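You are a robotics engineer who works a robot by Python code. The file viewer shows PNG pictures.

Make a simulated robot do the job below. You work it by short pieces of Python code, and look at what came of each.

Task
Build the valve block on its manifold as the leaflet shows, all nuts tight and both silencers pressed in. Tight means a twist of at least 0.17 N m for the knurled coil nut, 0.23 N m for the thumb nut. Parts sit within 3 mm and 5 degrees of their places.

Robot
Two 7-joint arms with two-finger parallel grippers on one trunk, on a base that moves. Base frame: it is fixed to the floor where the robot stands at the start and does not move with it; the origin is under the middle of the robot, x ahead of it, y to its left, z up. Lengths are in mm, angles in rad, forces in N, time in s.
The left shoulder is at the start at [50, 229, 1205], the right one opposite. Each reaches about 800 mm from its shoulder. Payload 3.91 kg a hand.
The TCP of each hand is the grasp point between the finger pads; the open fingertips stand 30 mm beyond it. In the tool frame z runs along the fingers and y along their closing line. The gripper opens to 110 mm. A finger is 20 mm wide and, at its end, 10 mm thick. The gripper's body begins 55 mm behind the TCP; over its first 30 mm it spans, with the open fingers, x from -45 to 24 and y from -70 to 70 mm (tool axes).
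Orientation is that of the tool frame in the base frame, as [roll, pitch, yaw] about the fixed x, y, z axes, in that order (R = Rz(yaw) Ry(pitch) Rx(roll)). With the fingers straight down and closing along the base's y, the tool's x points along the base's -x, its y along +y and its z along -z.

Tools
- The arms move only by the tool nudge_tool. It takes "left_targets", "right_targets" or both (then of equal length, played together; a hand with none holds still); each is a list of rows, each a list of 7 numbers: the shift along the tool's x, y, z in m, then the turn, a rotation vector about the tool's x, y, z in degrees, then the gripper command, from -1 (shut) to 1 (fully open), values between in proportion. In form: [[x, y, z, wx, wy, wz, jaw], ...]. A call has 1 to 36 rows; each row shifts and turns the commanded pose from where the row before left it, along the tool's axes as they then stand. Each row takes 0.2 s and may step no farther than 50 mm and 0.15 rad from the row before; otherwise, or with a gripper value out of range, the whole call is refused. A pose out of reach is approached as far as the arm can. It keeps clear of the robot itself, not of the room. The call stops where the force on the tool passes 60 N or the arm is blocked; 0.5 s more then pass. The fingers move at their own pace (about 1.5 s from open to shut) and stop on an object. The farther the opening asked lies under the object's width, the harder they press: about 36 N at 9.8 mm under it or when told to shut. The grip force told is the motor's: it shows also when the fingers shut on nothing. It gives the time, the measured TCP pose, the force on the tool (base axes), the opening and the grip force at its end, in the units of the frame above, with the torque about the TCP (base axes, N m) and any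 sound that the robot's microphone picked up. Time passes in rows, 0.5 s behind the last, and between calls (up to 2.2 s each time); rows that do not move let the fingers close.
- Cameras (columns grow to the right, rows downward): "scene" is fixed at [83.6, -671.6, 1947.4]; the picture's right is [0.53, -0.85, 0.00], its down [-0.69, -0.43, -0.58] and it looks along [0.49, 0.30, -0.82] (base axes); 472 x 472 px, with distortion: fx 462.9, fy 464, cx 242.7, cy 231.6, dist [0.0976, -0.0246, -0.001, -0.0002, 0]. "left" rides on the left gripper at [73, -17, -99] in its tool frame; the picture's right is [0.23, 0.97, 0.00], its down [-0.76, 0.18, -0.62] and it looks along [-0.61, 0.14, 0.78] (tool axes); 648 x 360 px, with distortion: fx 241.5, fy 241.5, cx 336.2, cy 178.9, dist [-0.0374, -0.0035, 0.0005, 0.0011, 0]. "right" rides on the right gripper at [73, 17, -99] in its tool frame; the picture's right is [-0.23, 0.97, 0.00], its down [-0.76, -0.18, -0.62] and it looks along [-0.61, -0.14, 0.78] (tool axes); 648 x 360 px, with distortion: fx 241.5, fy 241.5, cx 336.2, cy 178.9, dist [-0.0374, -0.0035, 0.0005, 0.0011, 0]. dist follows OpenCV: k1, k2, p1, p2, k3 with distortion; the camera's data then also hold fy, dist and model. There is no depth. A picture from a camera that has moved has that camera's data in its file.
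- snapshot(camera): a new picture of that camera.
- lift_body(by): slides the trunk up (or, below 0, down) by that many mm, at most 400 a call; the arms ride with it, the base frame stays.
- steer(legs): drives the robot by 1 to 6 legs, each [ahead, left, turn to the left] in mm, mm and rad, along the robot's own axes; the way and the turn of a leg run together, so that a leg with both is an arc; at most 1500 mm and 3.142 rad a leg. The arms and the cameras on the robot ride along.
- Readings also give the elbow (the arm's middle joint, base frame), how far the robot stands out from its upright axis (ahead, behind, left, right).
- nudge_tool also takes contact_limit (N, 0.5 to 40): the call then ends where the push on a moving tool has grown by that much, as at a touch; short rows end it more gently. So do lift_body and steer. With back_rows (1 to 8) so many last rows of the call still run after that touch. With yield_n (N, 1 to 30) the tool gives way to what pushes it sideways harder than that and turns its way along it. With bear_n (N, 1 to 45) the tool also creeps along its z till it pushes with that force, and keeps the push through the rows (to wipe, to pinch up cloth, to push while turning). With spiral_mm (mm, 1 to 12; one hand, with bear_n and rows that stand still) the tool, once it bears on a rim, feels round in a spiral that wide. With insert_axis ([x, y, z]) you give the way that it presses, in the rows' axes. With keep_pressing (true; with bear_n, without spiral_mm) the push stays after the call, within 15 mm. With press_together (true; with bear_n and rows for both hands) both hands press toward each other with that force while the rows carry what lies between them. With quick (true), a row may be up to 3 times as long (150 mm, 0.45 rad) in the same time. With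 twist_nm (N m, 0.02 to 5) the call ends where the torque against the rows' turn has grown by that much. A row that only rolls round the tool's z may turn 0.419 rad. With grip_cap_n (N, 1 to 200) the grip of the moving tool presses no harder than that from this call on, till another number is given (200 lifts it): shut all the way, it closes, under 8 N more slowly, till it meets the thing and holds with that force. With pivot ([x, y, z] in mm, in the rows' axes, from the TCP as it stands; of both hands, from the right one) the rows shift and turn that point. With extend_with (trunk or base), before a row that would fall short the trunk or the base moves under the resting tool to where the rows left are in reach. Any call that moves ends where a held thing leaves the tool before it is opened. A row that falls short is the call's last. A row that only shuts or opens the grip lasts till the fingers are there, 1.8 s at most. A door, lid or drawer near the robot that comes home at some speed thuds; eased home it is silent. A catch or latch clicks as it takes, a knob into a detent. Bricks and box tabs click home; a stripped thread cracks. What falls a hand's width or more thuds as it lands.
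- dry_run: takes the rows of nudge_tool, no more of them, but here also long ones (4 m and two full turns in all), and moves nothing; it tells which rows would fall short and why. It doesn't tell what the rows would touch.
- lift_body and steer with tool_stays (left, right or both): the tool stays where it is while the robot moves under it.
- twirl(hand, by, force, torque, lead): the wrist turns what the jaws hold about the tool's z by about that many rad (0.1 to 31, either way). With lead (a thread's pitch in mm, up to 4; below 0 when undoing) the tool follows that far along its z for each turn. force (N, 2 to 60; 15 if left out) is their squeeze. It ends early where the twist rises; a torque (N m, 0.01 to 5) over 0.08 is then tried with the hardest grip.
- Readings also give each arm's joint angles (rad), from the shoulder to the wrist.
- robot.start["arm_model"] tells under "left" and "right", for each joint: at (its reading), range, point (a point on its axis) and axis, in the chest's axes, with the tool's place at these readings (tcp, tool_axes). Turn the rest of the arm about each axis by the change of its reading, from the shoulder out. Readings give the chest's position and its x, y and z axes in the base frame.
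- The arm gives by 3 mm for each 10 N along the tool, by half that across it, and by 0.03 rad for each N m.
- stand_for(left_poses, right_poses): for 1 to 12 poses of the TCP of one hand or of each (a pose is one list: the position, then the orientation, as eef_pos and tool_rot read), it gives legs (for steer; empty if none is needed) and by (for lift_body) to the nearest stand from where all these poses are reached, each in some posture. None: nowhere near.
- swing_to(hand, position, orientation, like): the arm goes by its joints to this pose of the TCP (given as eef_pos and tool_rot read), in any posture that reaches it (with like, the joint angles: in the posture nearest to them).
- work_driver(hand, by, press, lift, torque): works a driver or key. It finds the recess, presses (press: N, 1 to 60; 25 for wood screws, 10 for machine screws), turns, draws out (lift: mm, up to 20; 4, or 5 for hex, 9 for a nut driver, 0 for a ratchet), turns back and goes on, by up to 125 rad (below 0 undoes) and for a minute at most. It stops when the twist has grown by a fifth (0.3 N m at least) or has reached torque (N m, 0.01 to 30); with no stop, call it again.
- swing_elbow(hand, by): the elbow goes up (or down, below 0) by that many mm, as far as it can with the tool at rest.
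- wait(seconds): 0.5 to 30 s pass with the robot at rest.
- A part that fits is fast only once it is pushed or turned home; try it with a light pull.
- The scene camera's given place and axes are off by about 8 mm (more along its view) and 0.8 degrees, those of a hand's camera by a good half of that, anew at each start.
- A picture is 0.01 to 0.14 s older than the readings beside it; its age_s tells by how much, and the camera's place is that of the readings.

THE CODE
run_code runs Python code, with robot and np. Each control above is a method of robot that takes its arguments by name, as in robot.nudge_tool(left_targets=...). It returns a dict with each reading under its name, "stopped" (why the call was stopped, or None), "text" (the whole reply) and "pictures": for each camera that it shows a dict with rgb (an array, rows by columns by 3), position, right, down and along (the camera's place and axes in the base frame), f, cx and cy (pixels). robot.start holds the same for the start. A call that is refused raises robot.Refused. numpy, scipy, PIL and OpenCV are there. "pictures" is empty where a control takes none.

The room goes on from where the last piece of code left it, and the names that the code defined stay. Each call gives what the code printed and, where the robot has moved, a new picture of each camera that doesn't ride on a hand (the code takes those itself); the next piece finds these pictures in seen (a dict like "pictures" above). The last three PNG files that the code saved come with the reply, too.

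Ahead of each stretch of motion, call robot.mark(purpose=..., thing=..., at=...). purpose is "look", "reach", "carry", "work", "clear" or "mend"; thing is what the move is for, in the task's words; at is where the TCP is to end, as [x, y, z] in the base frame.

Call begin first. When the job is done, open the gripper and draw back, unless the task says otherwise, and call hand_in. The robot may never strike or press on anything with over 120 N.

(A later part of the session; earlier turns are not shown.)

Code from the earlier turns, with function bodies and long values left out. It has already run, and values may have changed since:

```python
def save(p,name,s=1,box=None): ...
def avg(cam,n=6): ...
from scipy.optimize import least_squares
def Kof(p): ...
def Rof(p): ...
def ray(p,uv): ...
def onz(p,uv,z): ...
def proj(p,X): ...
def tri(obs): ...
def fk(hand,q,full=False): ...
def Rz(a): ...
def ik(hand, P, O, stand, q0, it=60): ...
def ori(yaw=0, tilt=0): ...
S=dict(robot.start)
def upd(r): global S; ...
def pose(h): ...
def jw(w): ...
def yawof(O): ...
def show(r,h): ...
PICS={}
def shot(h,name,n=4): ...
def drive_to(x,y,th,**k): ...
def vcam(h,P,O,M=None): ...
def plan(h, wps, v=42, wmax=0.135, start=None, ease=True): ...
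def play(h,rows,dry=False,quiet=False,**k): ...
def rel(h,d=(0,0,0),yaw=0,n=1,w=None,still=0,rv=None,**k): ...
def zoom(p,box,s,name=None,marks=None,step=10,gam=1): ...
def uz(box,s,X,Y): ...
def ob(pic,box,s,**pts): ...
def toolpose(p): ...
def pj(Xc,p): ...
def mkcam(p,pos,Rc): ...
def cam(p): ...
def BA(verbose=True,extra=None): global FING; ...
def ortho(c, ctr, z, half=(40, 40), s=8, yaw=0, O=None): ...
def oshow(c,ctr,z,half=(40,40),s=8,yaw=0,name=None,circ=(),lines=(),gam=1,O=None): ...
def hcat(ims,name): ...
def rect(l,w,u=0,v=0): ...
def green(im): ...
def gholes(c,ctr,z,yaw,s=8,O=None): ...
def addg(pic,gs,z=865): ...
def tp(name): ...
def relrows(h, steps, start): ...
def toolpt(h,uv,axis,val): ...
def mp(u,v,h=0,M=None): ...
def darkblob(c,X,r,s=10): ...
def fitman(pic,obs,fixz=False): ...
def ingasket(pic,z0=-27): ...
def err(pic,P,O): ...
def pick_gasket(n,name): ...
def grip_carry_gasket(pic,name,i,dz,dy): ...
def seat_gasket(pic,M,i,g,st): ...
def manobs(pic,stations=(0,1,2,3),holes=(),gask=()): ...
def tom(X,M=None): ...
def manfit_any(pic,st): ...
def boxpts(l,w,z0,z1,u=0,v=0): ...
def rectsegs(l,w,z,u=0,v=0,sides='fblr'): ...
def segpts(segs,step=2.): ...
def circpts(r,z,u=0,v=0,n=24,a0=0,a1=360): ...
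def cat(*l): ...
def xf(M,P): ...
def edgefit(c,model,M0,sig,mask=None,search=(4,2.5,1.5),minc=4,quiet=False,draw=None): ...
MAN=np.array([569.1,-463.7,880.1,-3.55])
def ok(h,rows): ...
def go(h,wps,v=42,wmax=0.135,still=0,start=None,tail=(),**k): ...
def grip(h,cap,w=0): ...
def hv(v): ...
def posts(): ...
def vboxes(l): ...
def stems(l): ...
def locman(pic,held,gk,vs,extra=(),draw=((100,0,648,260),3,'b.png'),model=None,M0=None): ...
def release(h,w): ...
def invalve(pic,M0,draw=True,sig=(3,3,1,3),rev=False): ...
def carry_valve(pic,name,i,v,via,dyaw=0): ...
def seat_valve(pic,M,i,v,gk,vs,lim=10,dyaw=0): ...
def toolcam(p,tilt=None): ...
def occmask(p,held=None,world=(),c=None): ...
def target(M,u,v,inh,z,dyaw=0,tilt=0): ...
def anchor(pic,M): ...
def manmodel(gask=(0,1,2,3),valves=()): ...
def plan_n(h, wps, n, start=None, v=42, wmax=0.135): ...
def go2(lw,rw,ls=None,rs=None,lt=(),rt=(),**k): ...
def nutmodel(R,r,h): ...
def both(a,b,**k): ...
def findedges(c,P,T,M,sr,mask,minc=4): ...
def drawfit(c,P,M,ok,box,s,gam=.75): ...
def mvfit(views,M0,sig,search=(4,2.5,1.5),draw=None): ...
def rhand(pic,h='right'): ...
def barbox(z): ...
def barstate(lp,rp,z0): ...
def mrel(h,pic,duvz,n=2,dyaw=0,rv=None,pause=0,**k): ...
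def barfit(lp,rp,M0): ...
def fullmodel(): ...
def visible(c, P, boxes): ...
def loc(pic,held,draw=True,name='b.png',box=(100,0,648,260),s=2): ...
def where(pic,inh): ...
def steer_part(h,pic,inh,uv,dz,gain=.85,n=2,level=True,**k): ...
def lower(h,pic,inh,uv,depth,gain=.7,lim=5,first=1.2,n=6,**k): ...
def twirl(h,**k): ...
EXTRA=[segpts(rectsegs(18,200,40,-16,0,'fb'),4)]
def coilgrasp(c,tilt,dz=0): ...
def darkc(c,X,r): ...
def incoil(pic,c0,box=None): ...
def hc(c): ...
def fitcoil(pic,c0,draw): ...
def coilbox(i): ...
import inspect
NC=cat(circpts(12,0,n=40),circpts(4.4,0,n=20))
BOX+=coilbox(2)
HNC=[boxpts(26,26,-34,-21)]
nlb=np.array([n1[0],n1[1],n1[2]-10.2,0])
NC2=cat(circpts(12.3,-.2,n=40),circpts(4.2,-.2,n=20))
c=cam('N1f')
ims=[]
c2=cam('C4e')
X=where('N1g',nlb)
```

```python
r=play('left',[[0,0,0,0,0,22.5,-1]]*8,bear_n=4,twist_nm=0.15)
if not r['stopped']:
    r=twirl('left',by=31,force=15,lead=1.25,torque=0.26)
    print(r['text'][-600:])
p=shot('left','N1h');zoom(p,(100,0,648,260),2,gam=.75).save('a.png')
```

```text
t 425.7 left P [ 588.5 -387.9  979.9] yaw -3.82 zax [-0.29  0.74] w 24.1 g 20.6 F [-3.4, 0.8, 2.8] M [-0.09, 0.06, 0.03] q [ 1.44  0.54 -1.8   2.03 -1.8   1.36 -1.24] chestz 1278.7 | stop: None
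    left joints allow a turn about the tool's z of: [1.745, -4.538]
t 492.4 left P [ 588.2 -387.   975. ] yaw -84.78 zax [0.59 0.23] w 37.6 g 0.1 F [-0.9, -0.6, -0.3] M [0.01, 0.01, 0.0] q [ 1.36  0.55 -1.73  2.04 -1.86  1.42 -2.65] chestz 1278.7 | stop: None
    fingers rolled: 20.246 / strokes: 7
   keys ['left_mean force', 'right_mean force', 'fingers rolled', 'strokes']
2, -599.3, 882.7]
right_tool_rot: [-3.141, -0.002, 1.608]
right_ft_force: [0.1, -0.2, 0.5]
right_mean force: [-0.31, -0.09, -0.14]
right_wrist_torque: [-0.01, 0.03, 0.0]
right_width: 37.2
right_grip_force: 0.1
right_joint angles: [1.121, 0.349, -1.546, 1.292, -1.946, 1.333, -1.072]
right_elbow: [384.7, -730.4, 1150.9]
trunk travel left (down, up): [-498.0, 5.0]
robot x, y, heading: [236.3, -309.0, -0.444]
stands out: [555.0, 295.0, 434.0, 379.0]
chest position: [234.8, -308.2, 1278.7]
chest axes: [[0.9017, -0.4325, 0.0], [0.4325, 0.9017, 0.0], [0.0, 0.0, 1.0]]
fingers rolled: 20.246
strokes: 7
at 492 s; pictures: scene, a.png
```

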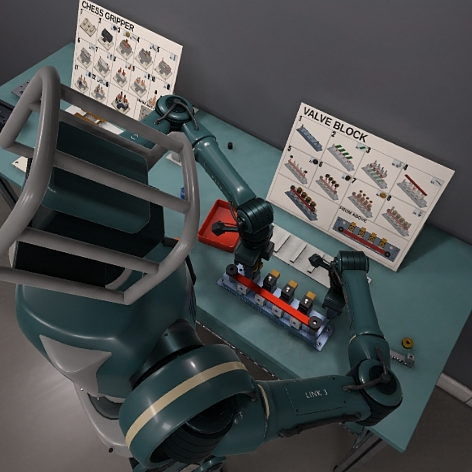

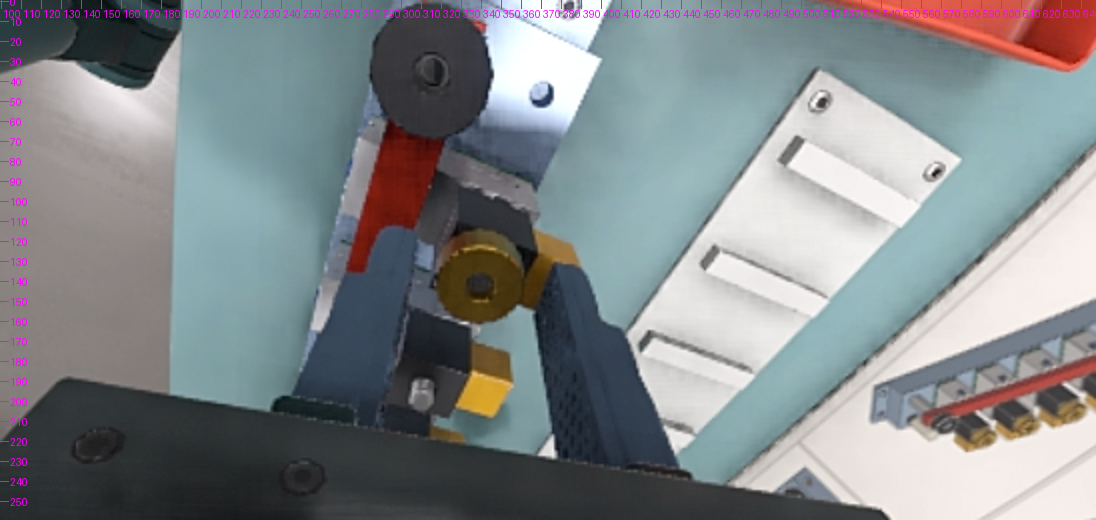

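```python
n1=edgefit(toolcam('N1h'),NC,[0,0,-22.5,0],[4,4,.5,.01],occmask(PICS['N1h']))
r=twirl('left',by=18,force=15,lead=1.25,torque=0.26)
p=shot('left','N1i');zoom(p,(100,0,648,260),2,gam=.75).save('a.png')
n1=edgefit(toolcam('N1i'),NC,[0,0,-22.5,0],[4,4,.5,.01],occmask(PICS['N1i']))
```

```text
fit [ -0.61  -0.09 -21.59  -0.  ] n 53 med px 0.34 inl 0.79 sd [0.48 0.16 0.83 0.01]
t 549.4 left P [ 587.6 -386.8  973.7] yaw 52.86 zax [-0.06  0.26] w 37.6 g 0.0 F [-0.3, -0.7, -0.3] M [-0.02, -0.02, -0.02] q [ 1.11  0.56 -1.46  2.03 -1.98  1.62 -0.33] chestz 1278.7 | stop: the twist at the wrist rose to the torque asked for
    fingers rolled: 10.105 / strokes: 6 / stopped: the twist at the wrist rose to the torque asked for
   keys ['left_mean force', 'right_mean force', 'fingers rolled', 'strokes']
fit [ -1.89  -0.51 -15.93  -0.  ] n 57 med px 0.26 inl 0.93 sd [0.4  0.14 0.68 0.01]
at 549 s; pictures: scene, a.png
```

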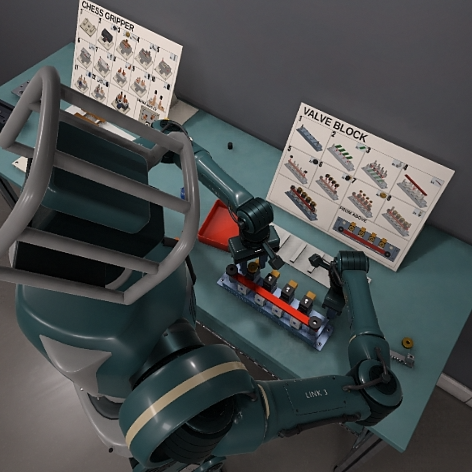

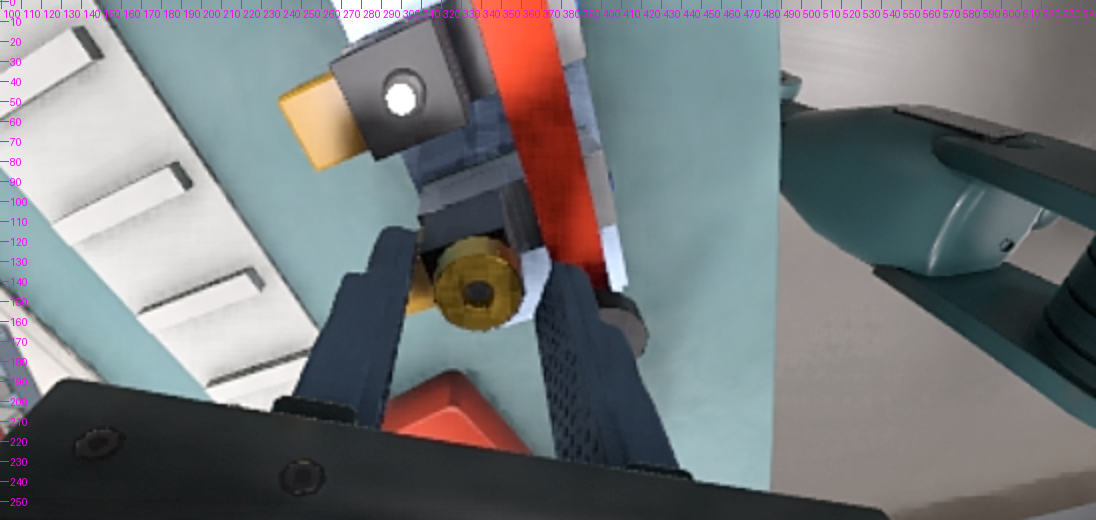

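```python
ims=[zoom(PICS[n],(290,90,400,190),5,gam=.7) for n in ('N1h','N1i')];hcat(ims,'a.png')
M=loc('N1i',[boxpts(50,30,-60,-21)],True,box=(200,0,480,220),s=4)
print(tp('N1i')[0],tom(tp('N1i')[0]))
```

```text
mv [ 568.81 -464.21  880.02   -3.75] [88] med 0.31 inl 0.84 sd [0.13 0.11 0.49 0.12]
[ 587.34 -387.29  973.79] [13.48 77.4  93.69]
at 549 s; pictures: a.png, b.png
```

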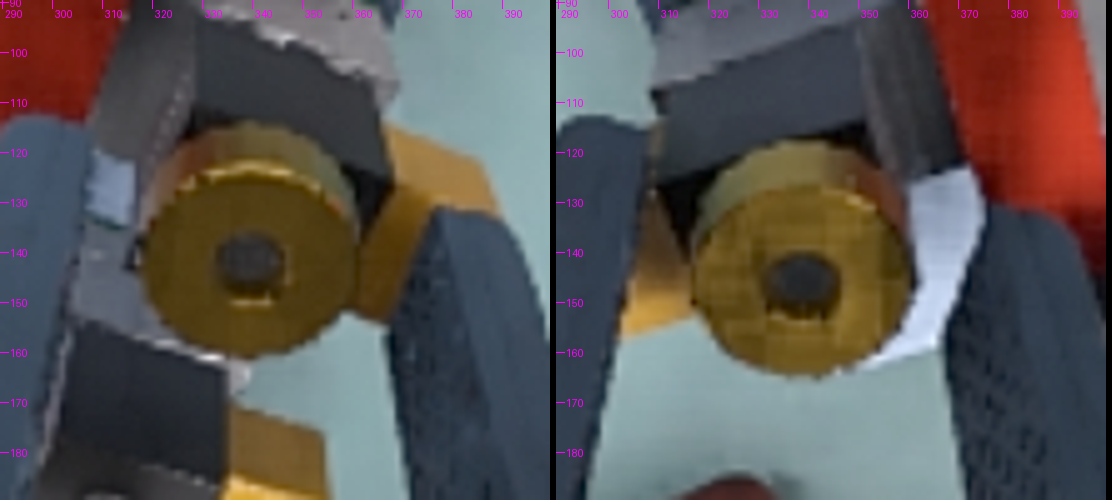

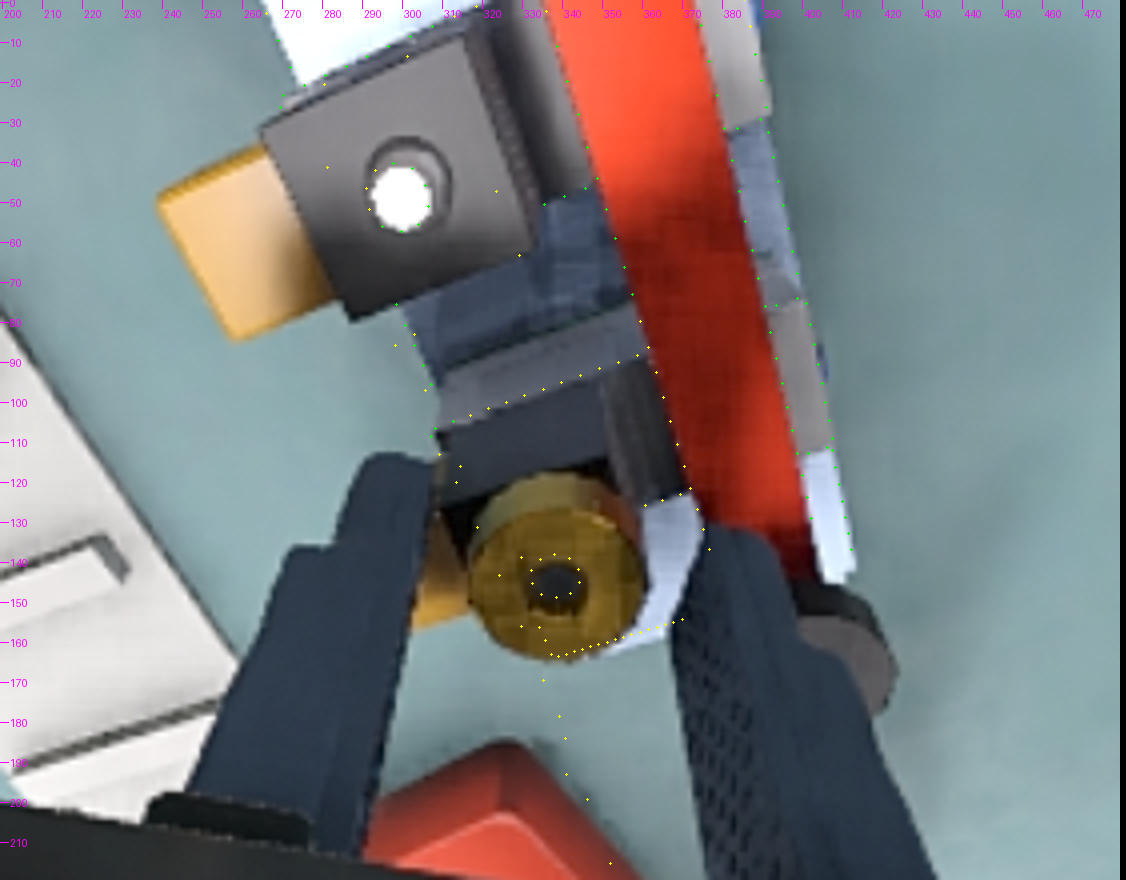

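```python
BOX+=[(14,78,25,25,60,70.5)]
robot.mark(purpose='reach',thing='coil nut',at=[644.3,-599.1,882.7])
grip('right',20)
shot('right','N2c');n2=edgefit(toolcam('N2c'),NC2,[0,0,-22.8,0],[4,4,.01,.01],occmask(PICS['N2c']),draw=((270,100,390,200),6,'a.png'))
nrb=np.array([n2[0],n2[1],-33.,0])
Pl,Ol=pose('left');Pr,Or=pose('right')
Pt,Ot=target(MAN,14,26,nrb,MAN[2]+74.5-nrb[2],dyaw=-84.4);print(Pt)
robot.mark(purpose='carry',thing='coil nut',at=[float(x) for x in Pt])
lw=[(Pl+[0,0,32],Ol,None),([640,-290,1020],ori(40),None),([690,-215,1020],ori(20),None)]
rw=[(Pr+[0,0,70],Or,None),([638,-585,1003],Or,None),(Pt+[5,-20,14],Ot,None),(Pt,Ot,None)]
go2(lw,rw)
shot('right','N2d');loc('N2d',HNC,True,box=(150,0,520,240),s=3);X=where('N2d',nrb)
```

```text
t 550.6 right P [ 644.2 -599.3  882.7] yaw -87.87 zax [-0.15  0.11] w 23.9 g 17.1 F [-0.5, -0.5, 0.6] M [-0.02, 0.02, -0.05] q [ 1.12  0.35 -1.55  1.29 -1.95  1.33 -1.07] chestz 1278.7 | stop: None
    right joints allow a turn about the tool's z of: [4.538, -1.92]
fit [  0.06  -0.05 -22.8    0.  ] n 36 med px 0.35 inl 0.78 sd [0.14 0.16 0.01 0.01]
[ 584.73 -438.55  987.6 ]
t 552.7 left P [ 690.  -215.8 1021.2] yaw 19.86 zax [ 0.08 -0.07] w 37.6 g 0.1 F [-0.4, -0.5, 0.3] M [-0.05, 0.0, -0.03] q [ 1.17  1.19 -1.35  2.13 -1.78  1.52 -1.42] chestz 1278.7 | stop: None
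    left joints allow a turn about the tool's z of: [1.571, -4.363] / right joints allow a turn about the tool's z of: [3.665, -2.443]
t 552.7 right P [ 584.2 -438.3  985. ] yaw -87.93 zax [0.03 0.12] w 23.9 g 17.7 F [-0.7, -1.0, -0.3] M [0.05, -0.03, 0.01] q [ 1.23  0.18 -1.53  1.73 -1.91  1.59 -0.52] chestz 1278.7 | stop: None
    left joints allow a turn about the tool's z of: [1.571, -4.363] / right joints allow a turn about the tool's z of: [3.665, -2.443]
mv [ 569.85 -465.07  876.48   -3.82] [108] med 0.27 inl 0.81 sd [0.15 0.16 0.41 0.1 ]
part at [12.46 28.65 75.64] TCP h 108.6 yaw -84.11 lean [0.04 0.03]
at 553 s; pictures: scene, a.png, b.png
```

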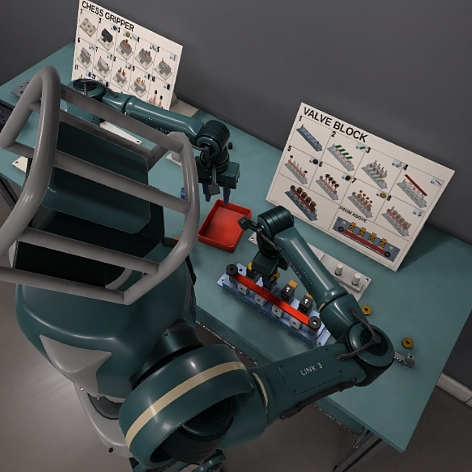

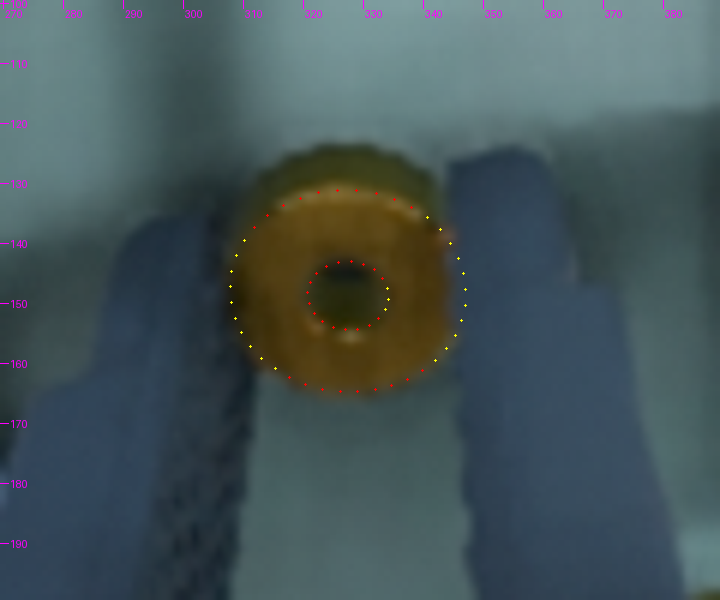

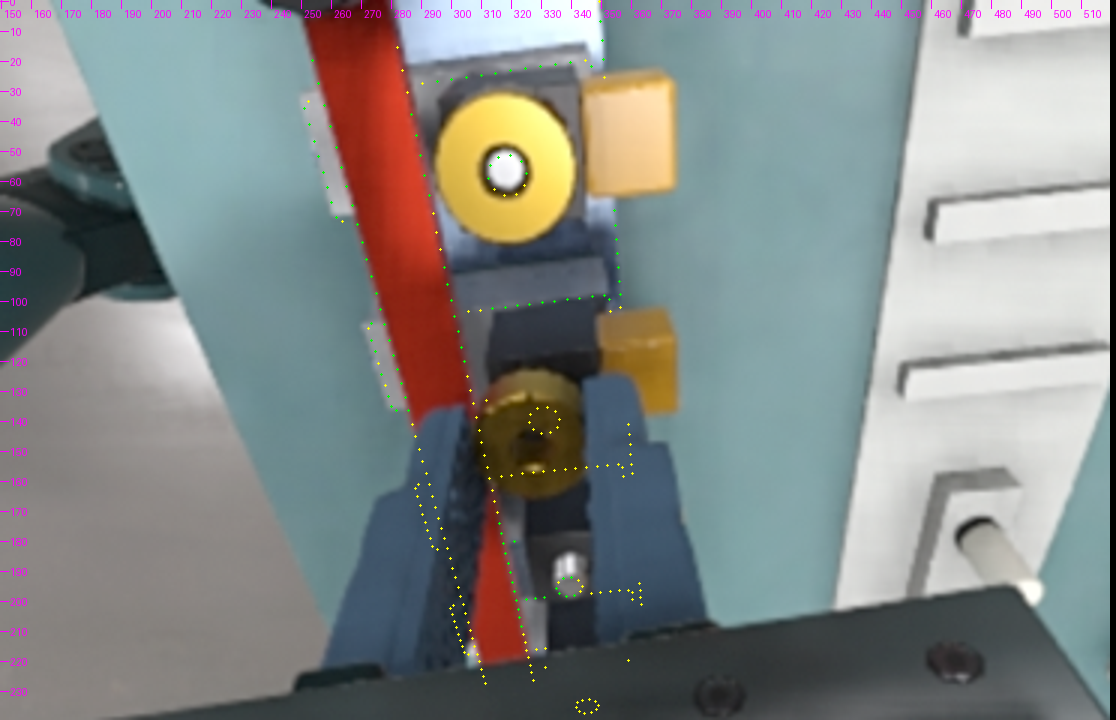

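```python
c=cam('N2d')
hcat([zoom(c,(295,30,345,80),10,marks=proj(c,mp(14,78,70)[None])),zoom(c,(320,170,360,210),12,gam=.7,marks=proj(c,np.array([mp(14,-26,70),mp(14,-26,60)])))],'a.png')
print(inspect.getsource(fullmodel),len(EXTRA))
```

```text
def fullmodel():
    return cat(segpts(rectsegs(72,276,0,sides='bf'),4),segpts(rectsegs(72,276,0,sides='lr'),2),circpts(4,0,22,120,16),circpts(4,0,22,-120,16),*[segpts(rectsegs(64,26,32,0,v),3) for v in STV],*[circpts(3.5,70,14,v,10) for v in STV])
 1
at 553 s; pictures: a.png
```

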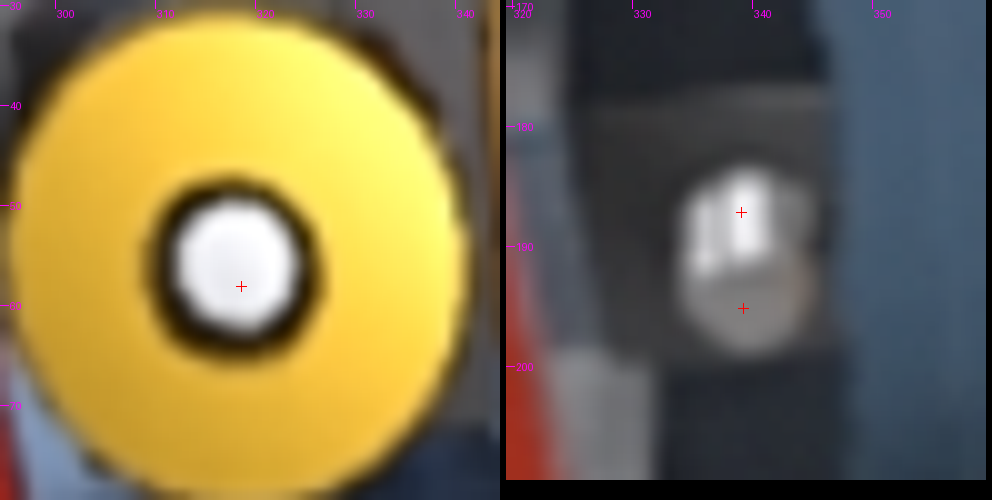

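```python
def twostem(pic,pts,uvs):
    PICS[pic].pop('adj',None);c=cam(pic)
    f=lambda m:(proj(c,xf(m,np.array(pts,float)))-np.array(uvs)).ravel()
    s=least_squares(f,MAN.copy());print('two',s.x,s.fun);anchor(pic,s.x);return s.x
twostem('N2d',[(14,78,70),(14,-26,70)],[(318.2,55.8),(339.7,195.1)])
for z in (-22.8,-24.2):
    n2=edgefit(toolcam('N2d'),NC2,[0,0,z,0],[4,4,.01,.01],occmask(PICS['N2d']));where('N2d',[n2[0],n2[1],z-10.2,0])
```

```text
two [ 570.35 -463.64  878.03   -3.57] [ 0. -0.  0.  0.]
fit [  0.11  -1.04 -22.8   -0.  ] n 37 med px 0.67 inl 0.59 sd [0.18 0.22 0.01 0.01]
part at [11.2  27.   74.09] TCP h 107.1 yaw -84.36 lean [0.04 0.03]
fit [  1.14  -1.27 -24.2    0.  ] n 37 med px 0.65 inl 0.57 sd [0.22 0.3  0.01 0.01]
part at [11.06 25.95 72.69] TCP h 107.1 yaw -84.36 lean [0.04 0.03]
at 553 s; pictures: none, as the robot has not moved
```

```python
nrb=np.array([.6,-.05,-33.7,0])
steer_part('right','N2d',nrb,(14,26),0,gain=.65)
shot('right','N2e');c=cam('N2e')
loc('N2e',HNC,False);X=where('N2e',nrb)
hcat([zoom(c,(295,30,345,80),10),zoom(c,(320,170,360,210),12,gam=.7)],'a.png')
```

```text
part at [12.23 26.61 73.39] TCP h 107.1 yaw -84.36 lean [0.04 0.03]
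t 553.2 right P [ 584.8 -438.   984.7] yaw -87.93 zax [-0.1   0.11] w 23.9 g 17.1 F [0.9, -0.4, 0.2] M [-0.02, 0.01, 0.03] q [ 1.23  0.18 -1.53  1.72 -1.91  1.59 -0.52] chestz 1278.7 | stop: None
    right joints allow a turn about the tool's z of: [3.665, -2.443]
mv [ 569.22 -465.71  876.56   -3.75] [109] med 0.29 inl 0.77 sd [0.16 0.15 0.39 0.11]
part at [13.58 28.05 74.58] TCP h 108.3 yaw -84.17 lean [-0.05  0.08]
at 553 s; pictures: scene, a.png
```

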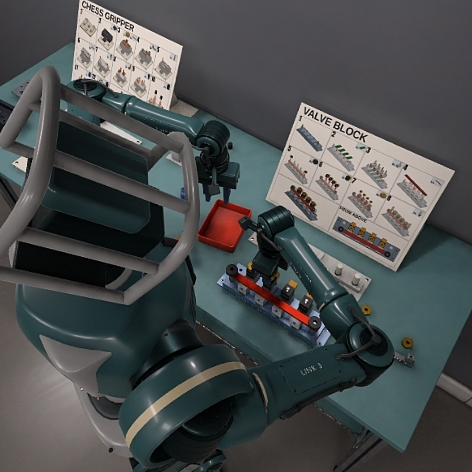

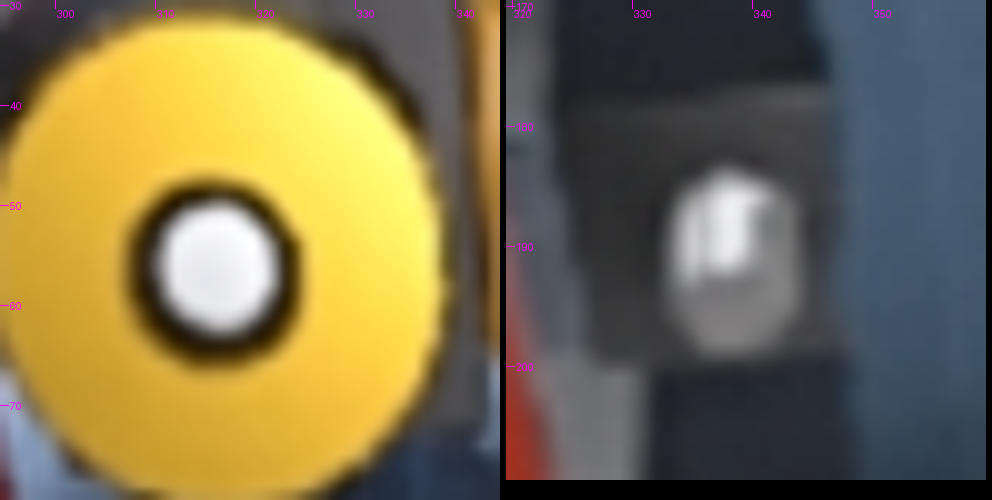

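```python
twostem('N2e',[(14,78,70),(14,-26,70)],[(316.2,56.1),(338.6,195.2)]);X=where('N2e',nrb)
r=lower('right','N2e',nrb,(14,26),X[2]-70+7,gain=.7,lim=5,n=8)
shot('right','N2f');c=cam('N2f')
loc('N2f',HNC,False);X=where('N2f',nrb)
hcat([zoom(c,(295,30,345,80),10),zoom(c,(320,170,360,210),12,gam=.7)],'a.png')
```

```text
two [ 569.78 -464.42  877.66   -3.43] [ 0. -0. -0.  0.]
part at [13.24 26.65 73.49] TCP h 107.2 yaw -84.48 lean [-0.05  0.08]
part at [13.24 26.65 73.49] TCP h 107.2 yaw -84.48 lean [-0.05  0.08]
t 554.9 right P [ 587.5 -438.9  982.7] yaw -87.81 zax [-0.04  0.17] w 23.9 g 17.3 F [0.3, 0.5, 0.8] M [0.0, 0.02, 0.02] q [ 1.23  0.18 -1.54  1.71 -1.91  1.59 -0.53] chestz 1278.6 | stop: stopped in row 6 (right hand): the force on the tool changed by as much as was asked; the commanded pose now lies on the row's line, as far along as the tool got
    right joints allow a turn about the tool's z of: [3.84, -2.443] / stopped in row 6 (right hand): the force on the tool changed by as much as was asked; the commanded pose now lies on the row's line, as far along as the tool got
mv [ 570.01 -464.98  877.3    -3.64] [108] med 0.38 inl 0.80 sd [0.16 0.15 0.37 0.12]
part at [16.04 27.26 71.15] TCP h 104.8 yaw -84.22 lean [0.   0.07]
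at 555 s; pictures: scene, a.png
```

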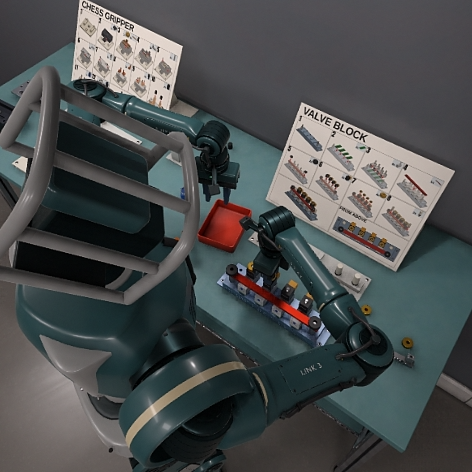

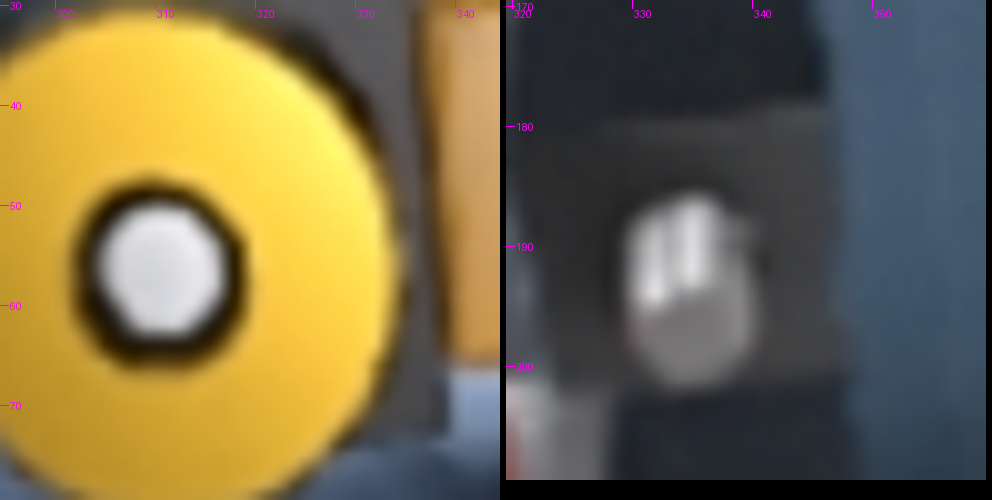

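```python
twostem('N2f',[(14,78,70),(14,-26,70)],[(310.4,56.3),(335.0,197.7)]);X=where('N2f',nrb)
robot.mark(purpose='work',thing='coil nut',at=[585.5,-439.,979.])
r=play('right',[[0,0,0,0,0,0,-1]]*3,bear_n=8,spiral_mm=2.5)
shot('right','N2g');c=cam('N2g')
loc('N2g',HNC,False);X=where('N2g',nrb)
hcat([zoom(c,(295,30,345,80),10),zoom(c,(320,170,360,210),12,gam=.7)],'a.png');zoom(c,(270,100,390,200),6,gam=.6).save('b.png')
```

```text
two [ 570.25 -463.41  878.61   -3.43] [-0.  0.  0. -0.]
part at [15.99 25.63 69.84] TCP h 103.5 yaw -84.43 lean [0.   0.07]
t 571.9 right P [ 583.9 -441.6  979. ] yaw -86.79 zax [0.81 0.45] w 23.4 g 21.0 F [8.3, 2.0, 7.3] M [0.05, -0.11, -0.02] q [ 1.23  0.2  -1.56  1.73 -1.92  1.56 -0.54] chestz 1278.7 | stop: None
    right joints allow a turn about the tool's z of: [3.84, -2.443] / the right tool went since the first touch: [-3.0, -1.7, -4.4]
mv [ 569.2  -466.15  877.69   -3.69] [104] med 0.27 inl 0.79 sd [0.14 0.15 0.36 0.11]
part at [13.63 25.63 66.77] TCP h 100.5 yaw -83.10 lean [0.87 0.45]
at 572 s; pictures: scene, a.png, b.png
```

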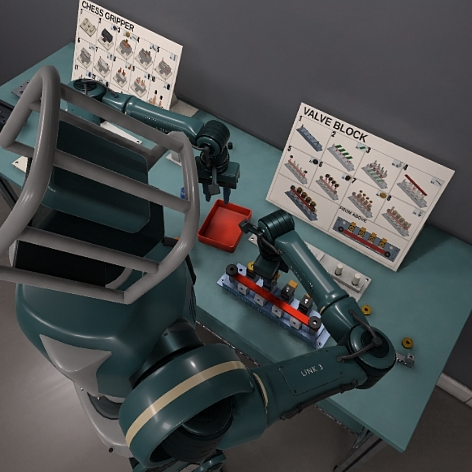

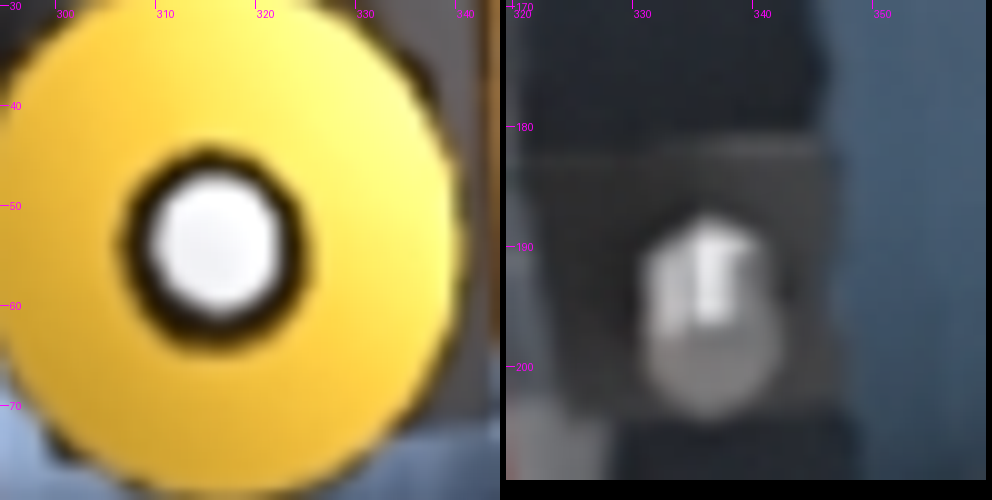

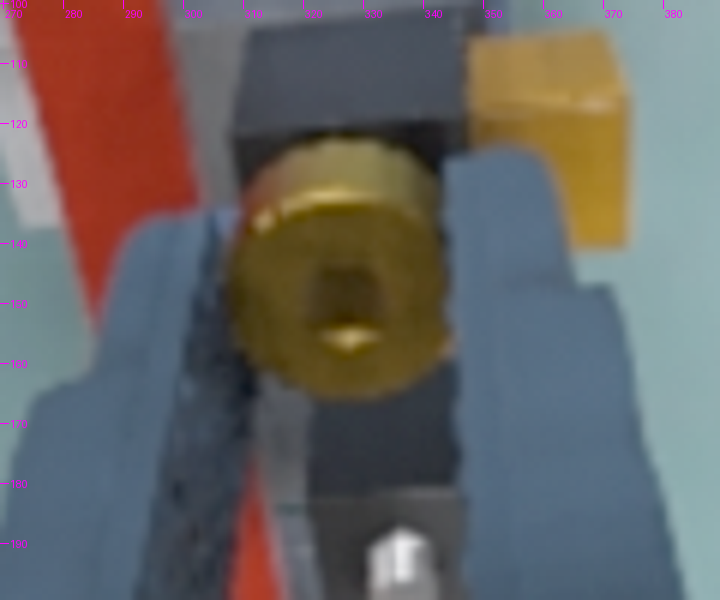

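```python
P,O=pose('right');d=O.T@np.array([2.0,0.9,0])/1000
r=play('right',[[float(d[0]),float(d[1]),0,0,0,0,-1]]+[[0,0,0,0,0,22.5,-1]]*8,bear_n=4,twist_nm=0.15)
```

```text
t 574.3 right P [ 584.1 -437.4  977.4] yaw 92.51 zax [0.32 0.07] w 23.4 g 21.0 F [5.0, 5.3, 1.3] M [0.15, -0.02, 0.03] q [ 0.88  0.12 -1.19  1.72 -2.25  1.88  2.44] chestz 1278.6 | stop: None
    right joints allow a turn about the tool's z of: [0.698, -5.585]
at 574 s; pictures: scene
```

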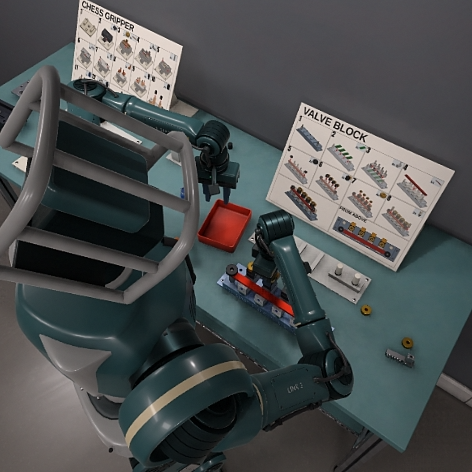

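```python
r=twirl('right',by=31,force=15,lead=1.25,torque=0.26)
p=shot('right','N2h');zoom(p,(150,0,520,240),3,gam=.7).save('a.png')
```

```text
t 640.5 right P [ 585.7 -438.9  972.1] yaw 71.71 zax [-0.3  0.1] w 37.7 g 0.2 F [0.2, -0.2, -0.3] M [-0.01, -0.01, 0.0] q [ 1.    0.15 -1.33  1.71 -2.11  1.76  2.87] chestz 1278.7 | stop: None
    fingers rolled: 19.199 / strokes: 7
   keys ['left_mean force', 'right_mean force', 'fingers rolled', 'strokes']
at 641 s; pictures: scene, a.png
```

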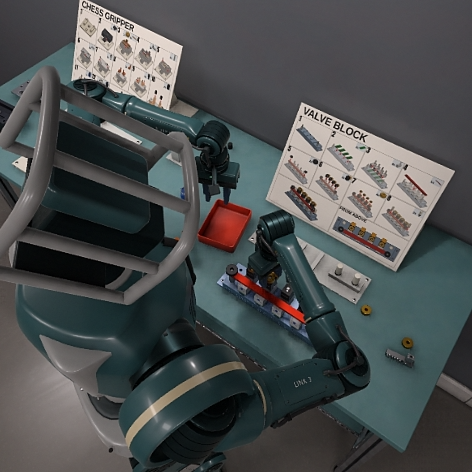

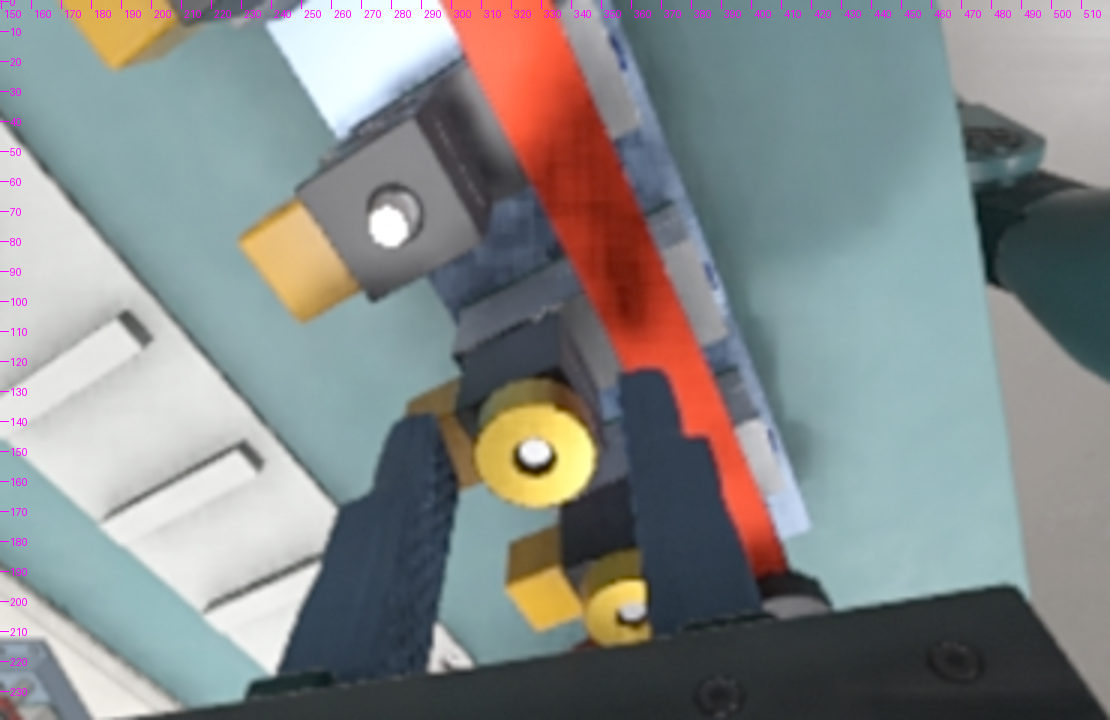

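```python
loc('N2h',[boxpts(50,30,-60,-21)],False);print(tom(tp('N2h')[0]))
r=twirl('right',by=18,force=15,lead=0.5,torque=0.26)
p=shot('right','N2i');loc('N2i',[boxpts(50,30,-60,-21)],True,box=(150,0,520,240),s=3);print(tom(tp('N2i')[0]))
```

```text
mv [ 570.28 -462.33  878.59   -3.64] [152] med 0.27 inl 0.93 sd [0.06 0.15 0.32 0.06]
[13.25 24.57 93.98]
t 673.3 right P [ 585.8 -438.5  971.8] yaw 167.57 zax [-0.04  0.1 ] w 37.4 g 0.0 F [0.0, 0.9, -0.5] M [0.0, 0.01, -0.01] q [ 1.2   0.18 -1.54  1.71 -1.94  1.58  1.29] chestz 1278.7 | stop: the twist at the wrist rose to the torque asked for
    fingers rolled: 4.555 / strokes: 4 / stopped: the twist at the wrist rose to the torque asked for
   keys ['left_mean force', 'right_mean force', 'fingers rolled', 'strokes']
mv [ 569.75 -463.14  879.15   -3.51] [168] med 0.21 inl 0.87 sd [0.09 0.09 0.16 0.05]
[14.07 25.2  93.66]
at 673 s; pictures: scene, b.png
```

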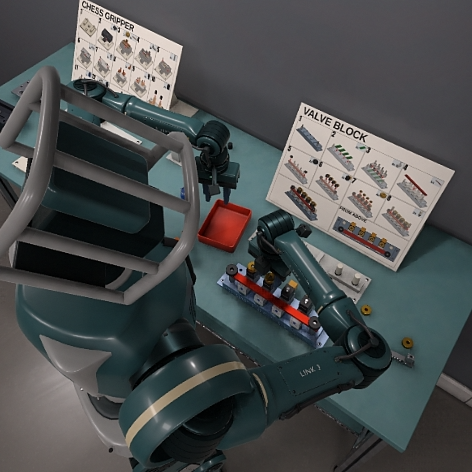

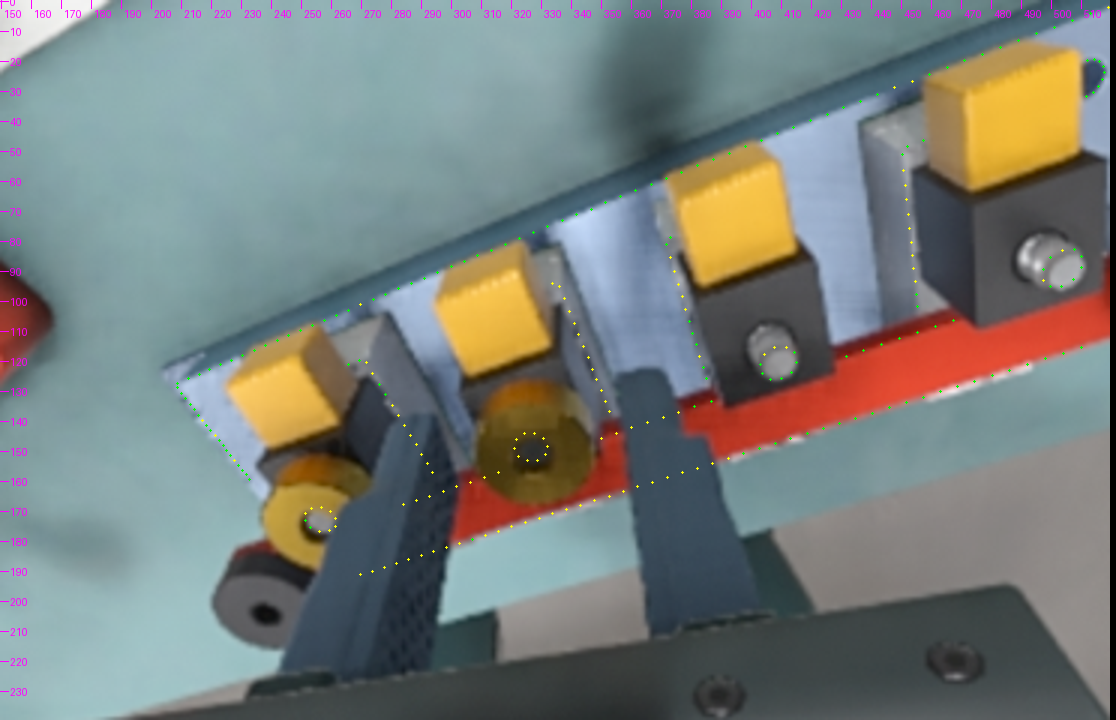

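```python
def nuth(pic,v,name=None,rr=12.3):
    c=cam(pic);m=cat(circpts(rr,0,n=48));X=mp(14,v,70.3)
    q=proj(c,X[None])[0];bx=(int(q[0]-35),int(q[1]-35),int(q[0]+35),int(q[1]+30))
    M=edgefit(c,m,[X[0],X[1],X[2],0],[.02,.02,5,.01],occmask(PICS[pic]),quiet=True,search=(3,2,1.5),draw=(bx,8,name) if name else None);print(pic,v,'top h %.1f'%tom(M[:3])[2])
nuth('N2i',26,'a.png');nuth('N2i',78,'b.png');nuth('N2h',26);nuth('N1i',78)
```

```text
N2i 26 top h 73.4
N2i 78 top h 73.3
N2h 26 top h 73.0
N1i 78 top h 73.4
at 673 s; pictures: a.png, b.png
```

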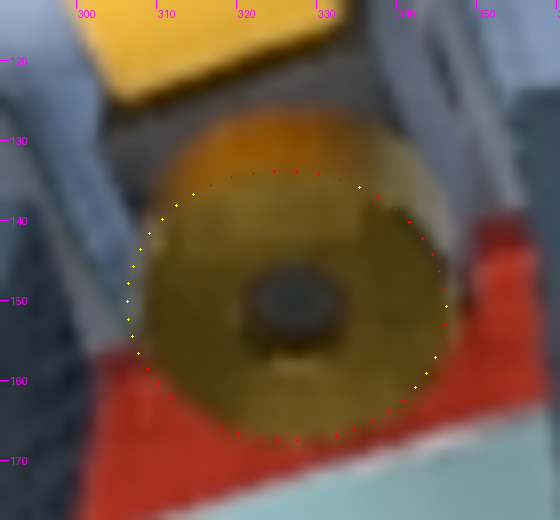

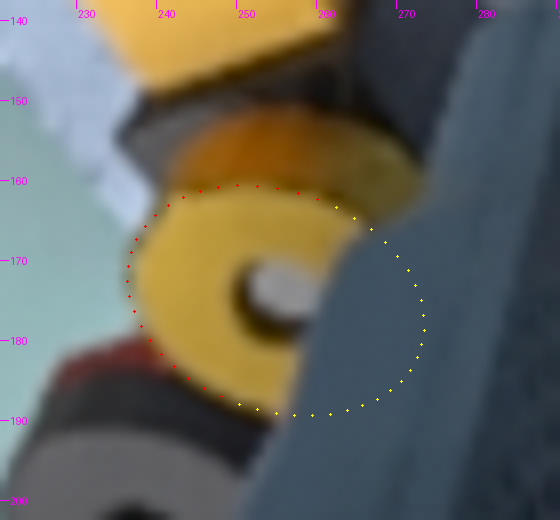

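```python
BOX[-1]=(14,78,25,25,60,73);BOX+=[(14,26,25,25,60,73)]
Pr,Or=pose('right')
robot.mark(purpose='reach',thing='coil nut',at=[681.5,-669.9,914.])
go('right',[(Pr+[0,0,30],Or,37.5),([640,-560,1005],ori(-135),None),([681.5,-669.9,965],ori(-88),None),([681.5,-669.9,914],ori(-88),None)])
shot('right','N3a')
N3=edgefit(cam('N3a'),NC2,[681.5,-669.9,860.5,0],[4,4,.05,.01],occmask(PICS['N3a']),search=(7,4,2.5,1.5),draw=((280,80,380,170),8,'b.png'))
```

```text
t 677.1 right P [ 681.4 -670.6  914.5] yaw -88.33 zax [-0.16  0.34] w 37.4 g 0.0 F [0.0, 0.2, -0.4] M [0.01, -0.03, 0.0] q [ 1.25  0.35 -1.59  1.07 -1.77  1.32 -1.3 ] chestz 1278.7 | stop: None
    right joints allow a turn about the tool's z of: [4.363, -1.571]
fit [ 683.12 -669.03  860.5    -0.  ] n 59 med px 0.25 inl 0.92 sd [0.12 0.12 0.05 0.01]
at 677 s; pictures: scene, b.png
```

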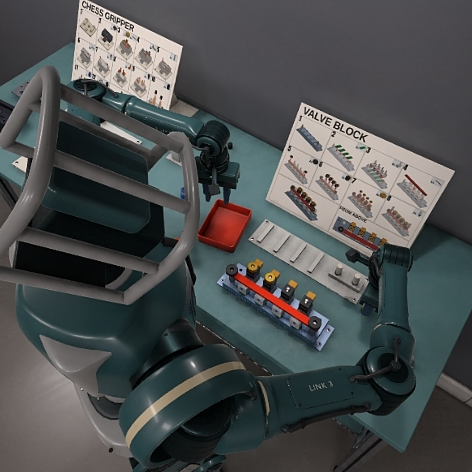

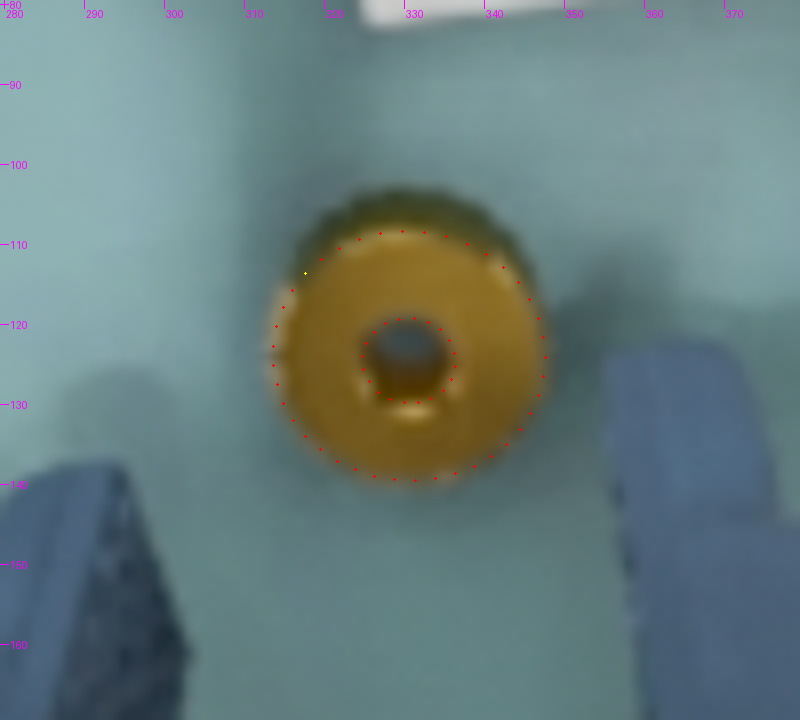

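```python
robot.mark(purpose='reach',thing='coil nut',at=[683.1,-668.8,882.7])
go('right',[([683.1,-668.8,882.7],ori(-88),None)],v=16)
shot('right','N3b');n3=edgefit(toolcam('N3b'),NC2,[0,0,860.5-pose('right')[0][2],0],[4,4,.01,.01],occmask(PICS['N3b']),draw=((270,100,390,200),6,'a.png'))
```

```text
t 678.3 right P [ 681.3 -669.4  883.7] yaw -87.64 zax [-0.02 -0.17] w 37.4 g 0.1 F [-0.2, -0.7, 0.6] M [0.0, 0.02, 0.03] q [ 1.2   0.31 -1.61  0.99 -1.79  1.25 -1.33] chestz 1278.7 | stop: None
    right joints allow a turn about the tool's z of: [4.363, -1.571]
fit [  1.49   0.51 -23.2    0.  ] n 57 med px 0.50 inl 0.72 sd [0.13 0.15 0.01 0.01]
at 678 s; pictures: scene, a.png
```

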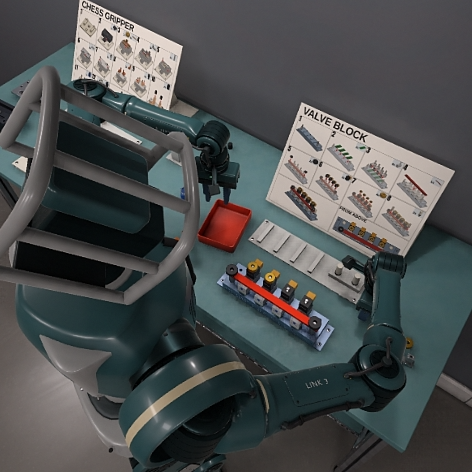

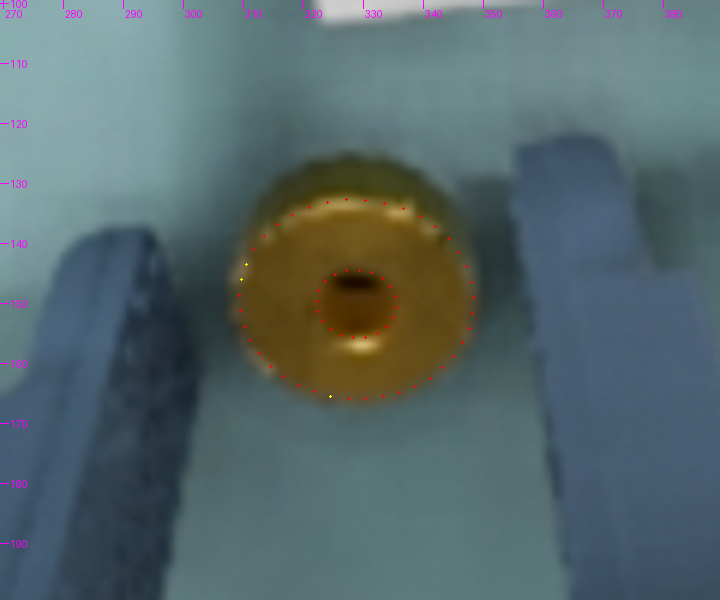

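```python
grip('right',20)
shot('right','N3c');n3=edgefit(toolcam('N3c'),NC2,[0,0,-22.7,0],[4,4,.01,.01],occmask(PICS['N3c']))
nrb=np.array([n3[0],0,-34.2,0]);Pr,Or=pose('right')
Pt,Ot=target(MAN,14,-26,nrb,MAN[2]+76-nrb[2]-1,dyaw=-84.4);print(Pt)
robot.mark(purpose='carry',thing='coil nut',at=[float(x) for x in Pt])
go('right',[(Pr+[0,0,55],Or,None),([645,-600,1004],Ot,None),(Pt+[0,0,15],Ot,None)],tail=[[0,0,.0075,0,0,0,-1]]*2)
shot('right','N3d');c=cam('N3d');loc('N3d',HNC,True,box=(150,0,520,240),s=3);X=where('N3d',nrb)
hcat([zoom(c,(295,30,345,80),10),zoom(c,(320,170,360,210),12,gam=.7)],'a.png')
```

```text
t 679.5 right P [ 681.3 -669.5  883.7] yaw -87.64 zax [ 0.1  -0.17] w 24.0 g 16.8 F [-0.3, 0.4, -0.6] M [0.02, 0.03, 0.0] q [ 1.2   0.31 -1.61  0.99 -1.79  1.25 -1.33] chestz 1278.7 | stop: None
    right joints allow a turn about the tool's z of: [4.363, -1.571]
fit [  1.2    0.46 -22.7    0.  ] n 37 med px 0.33 inl 0.68 sd [0.14 0.19 0.01 0.01]
[ 581.42 -489.31  989.3 ]
t 682.1 right P [ 582.8 -488.4  986.9] yaw -88.27 zax [0.2  0.12] w 23.9 g 17.1 F [-0.6, 0.6, -0.4] M [0.04, 0.03, -0.01] q [ 1.32  0.32 -1.61  1.77 -1.83  1.5  -0.58] chestz 1278.7 | stop: None
    right joints allow a turn about the tool's z of: [3.84, -2.443]
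mv [ 569.79 -463.89  877.95   -3.84] [90] med 0.24 inl 0.88 sd [0.14 0.19 0.44 0.12]
part at [ 15.32 -23.9   74.95] TCP h 109.1 yaw -84.47 lean [0.23 0.13]
at 682 s; pictures: scene, b.png, a.png
```

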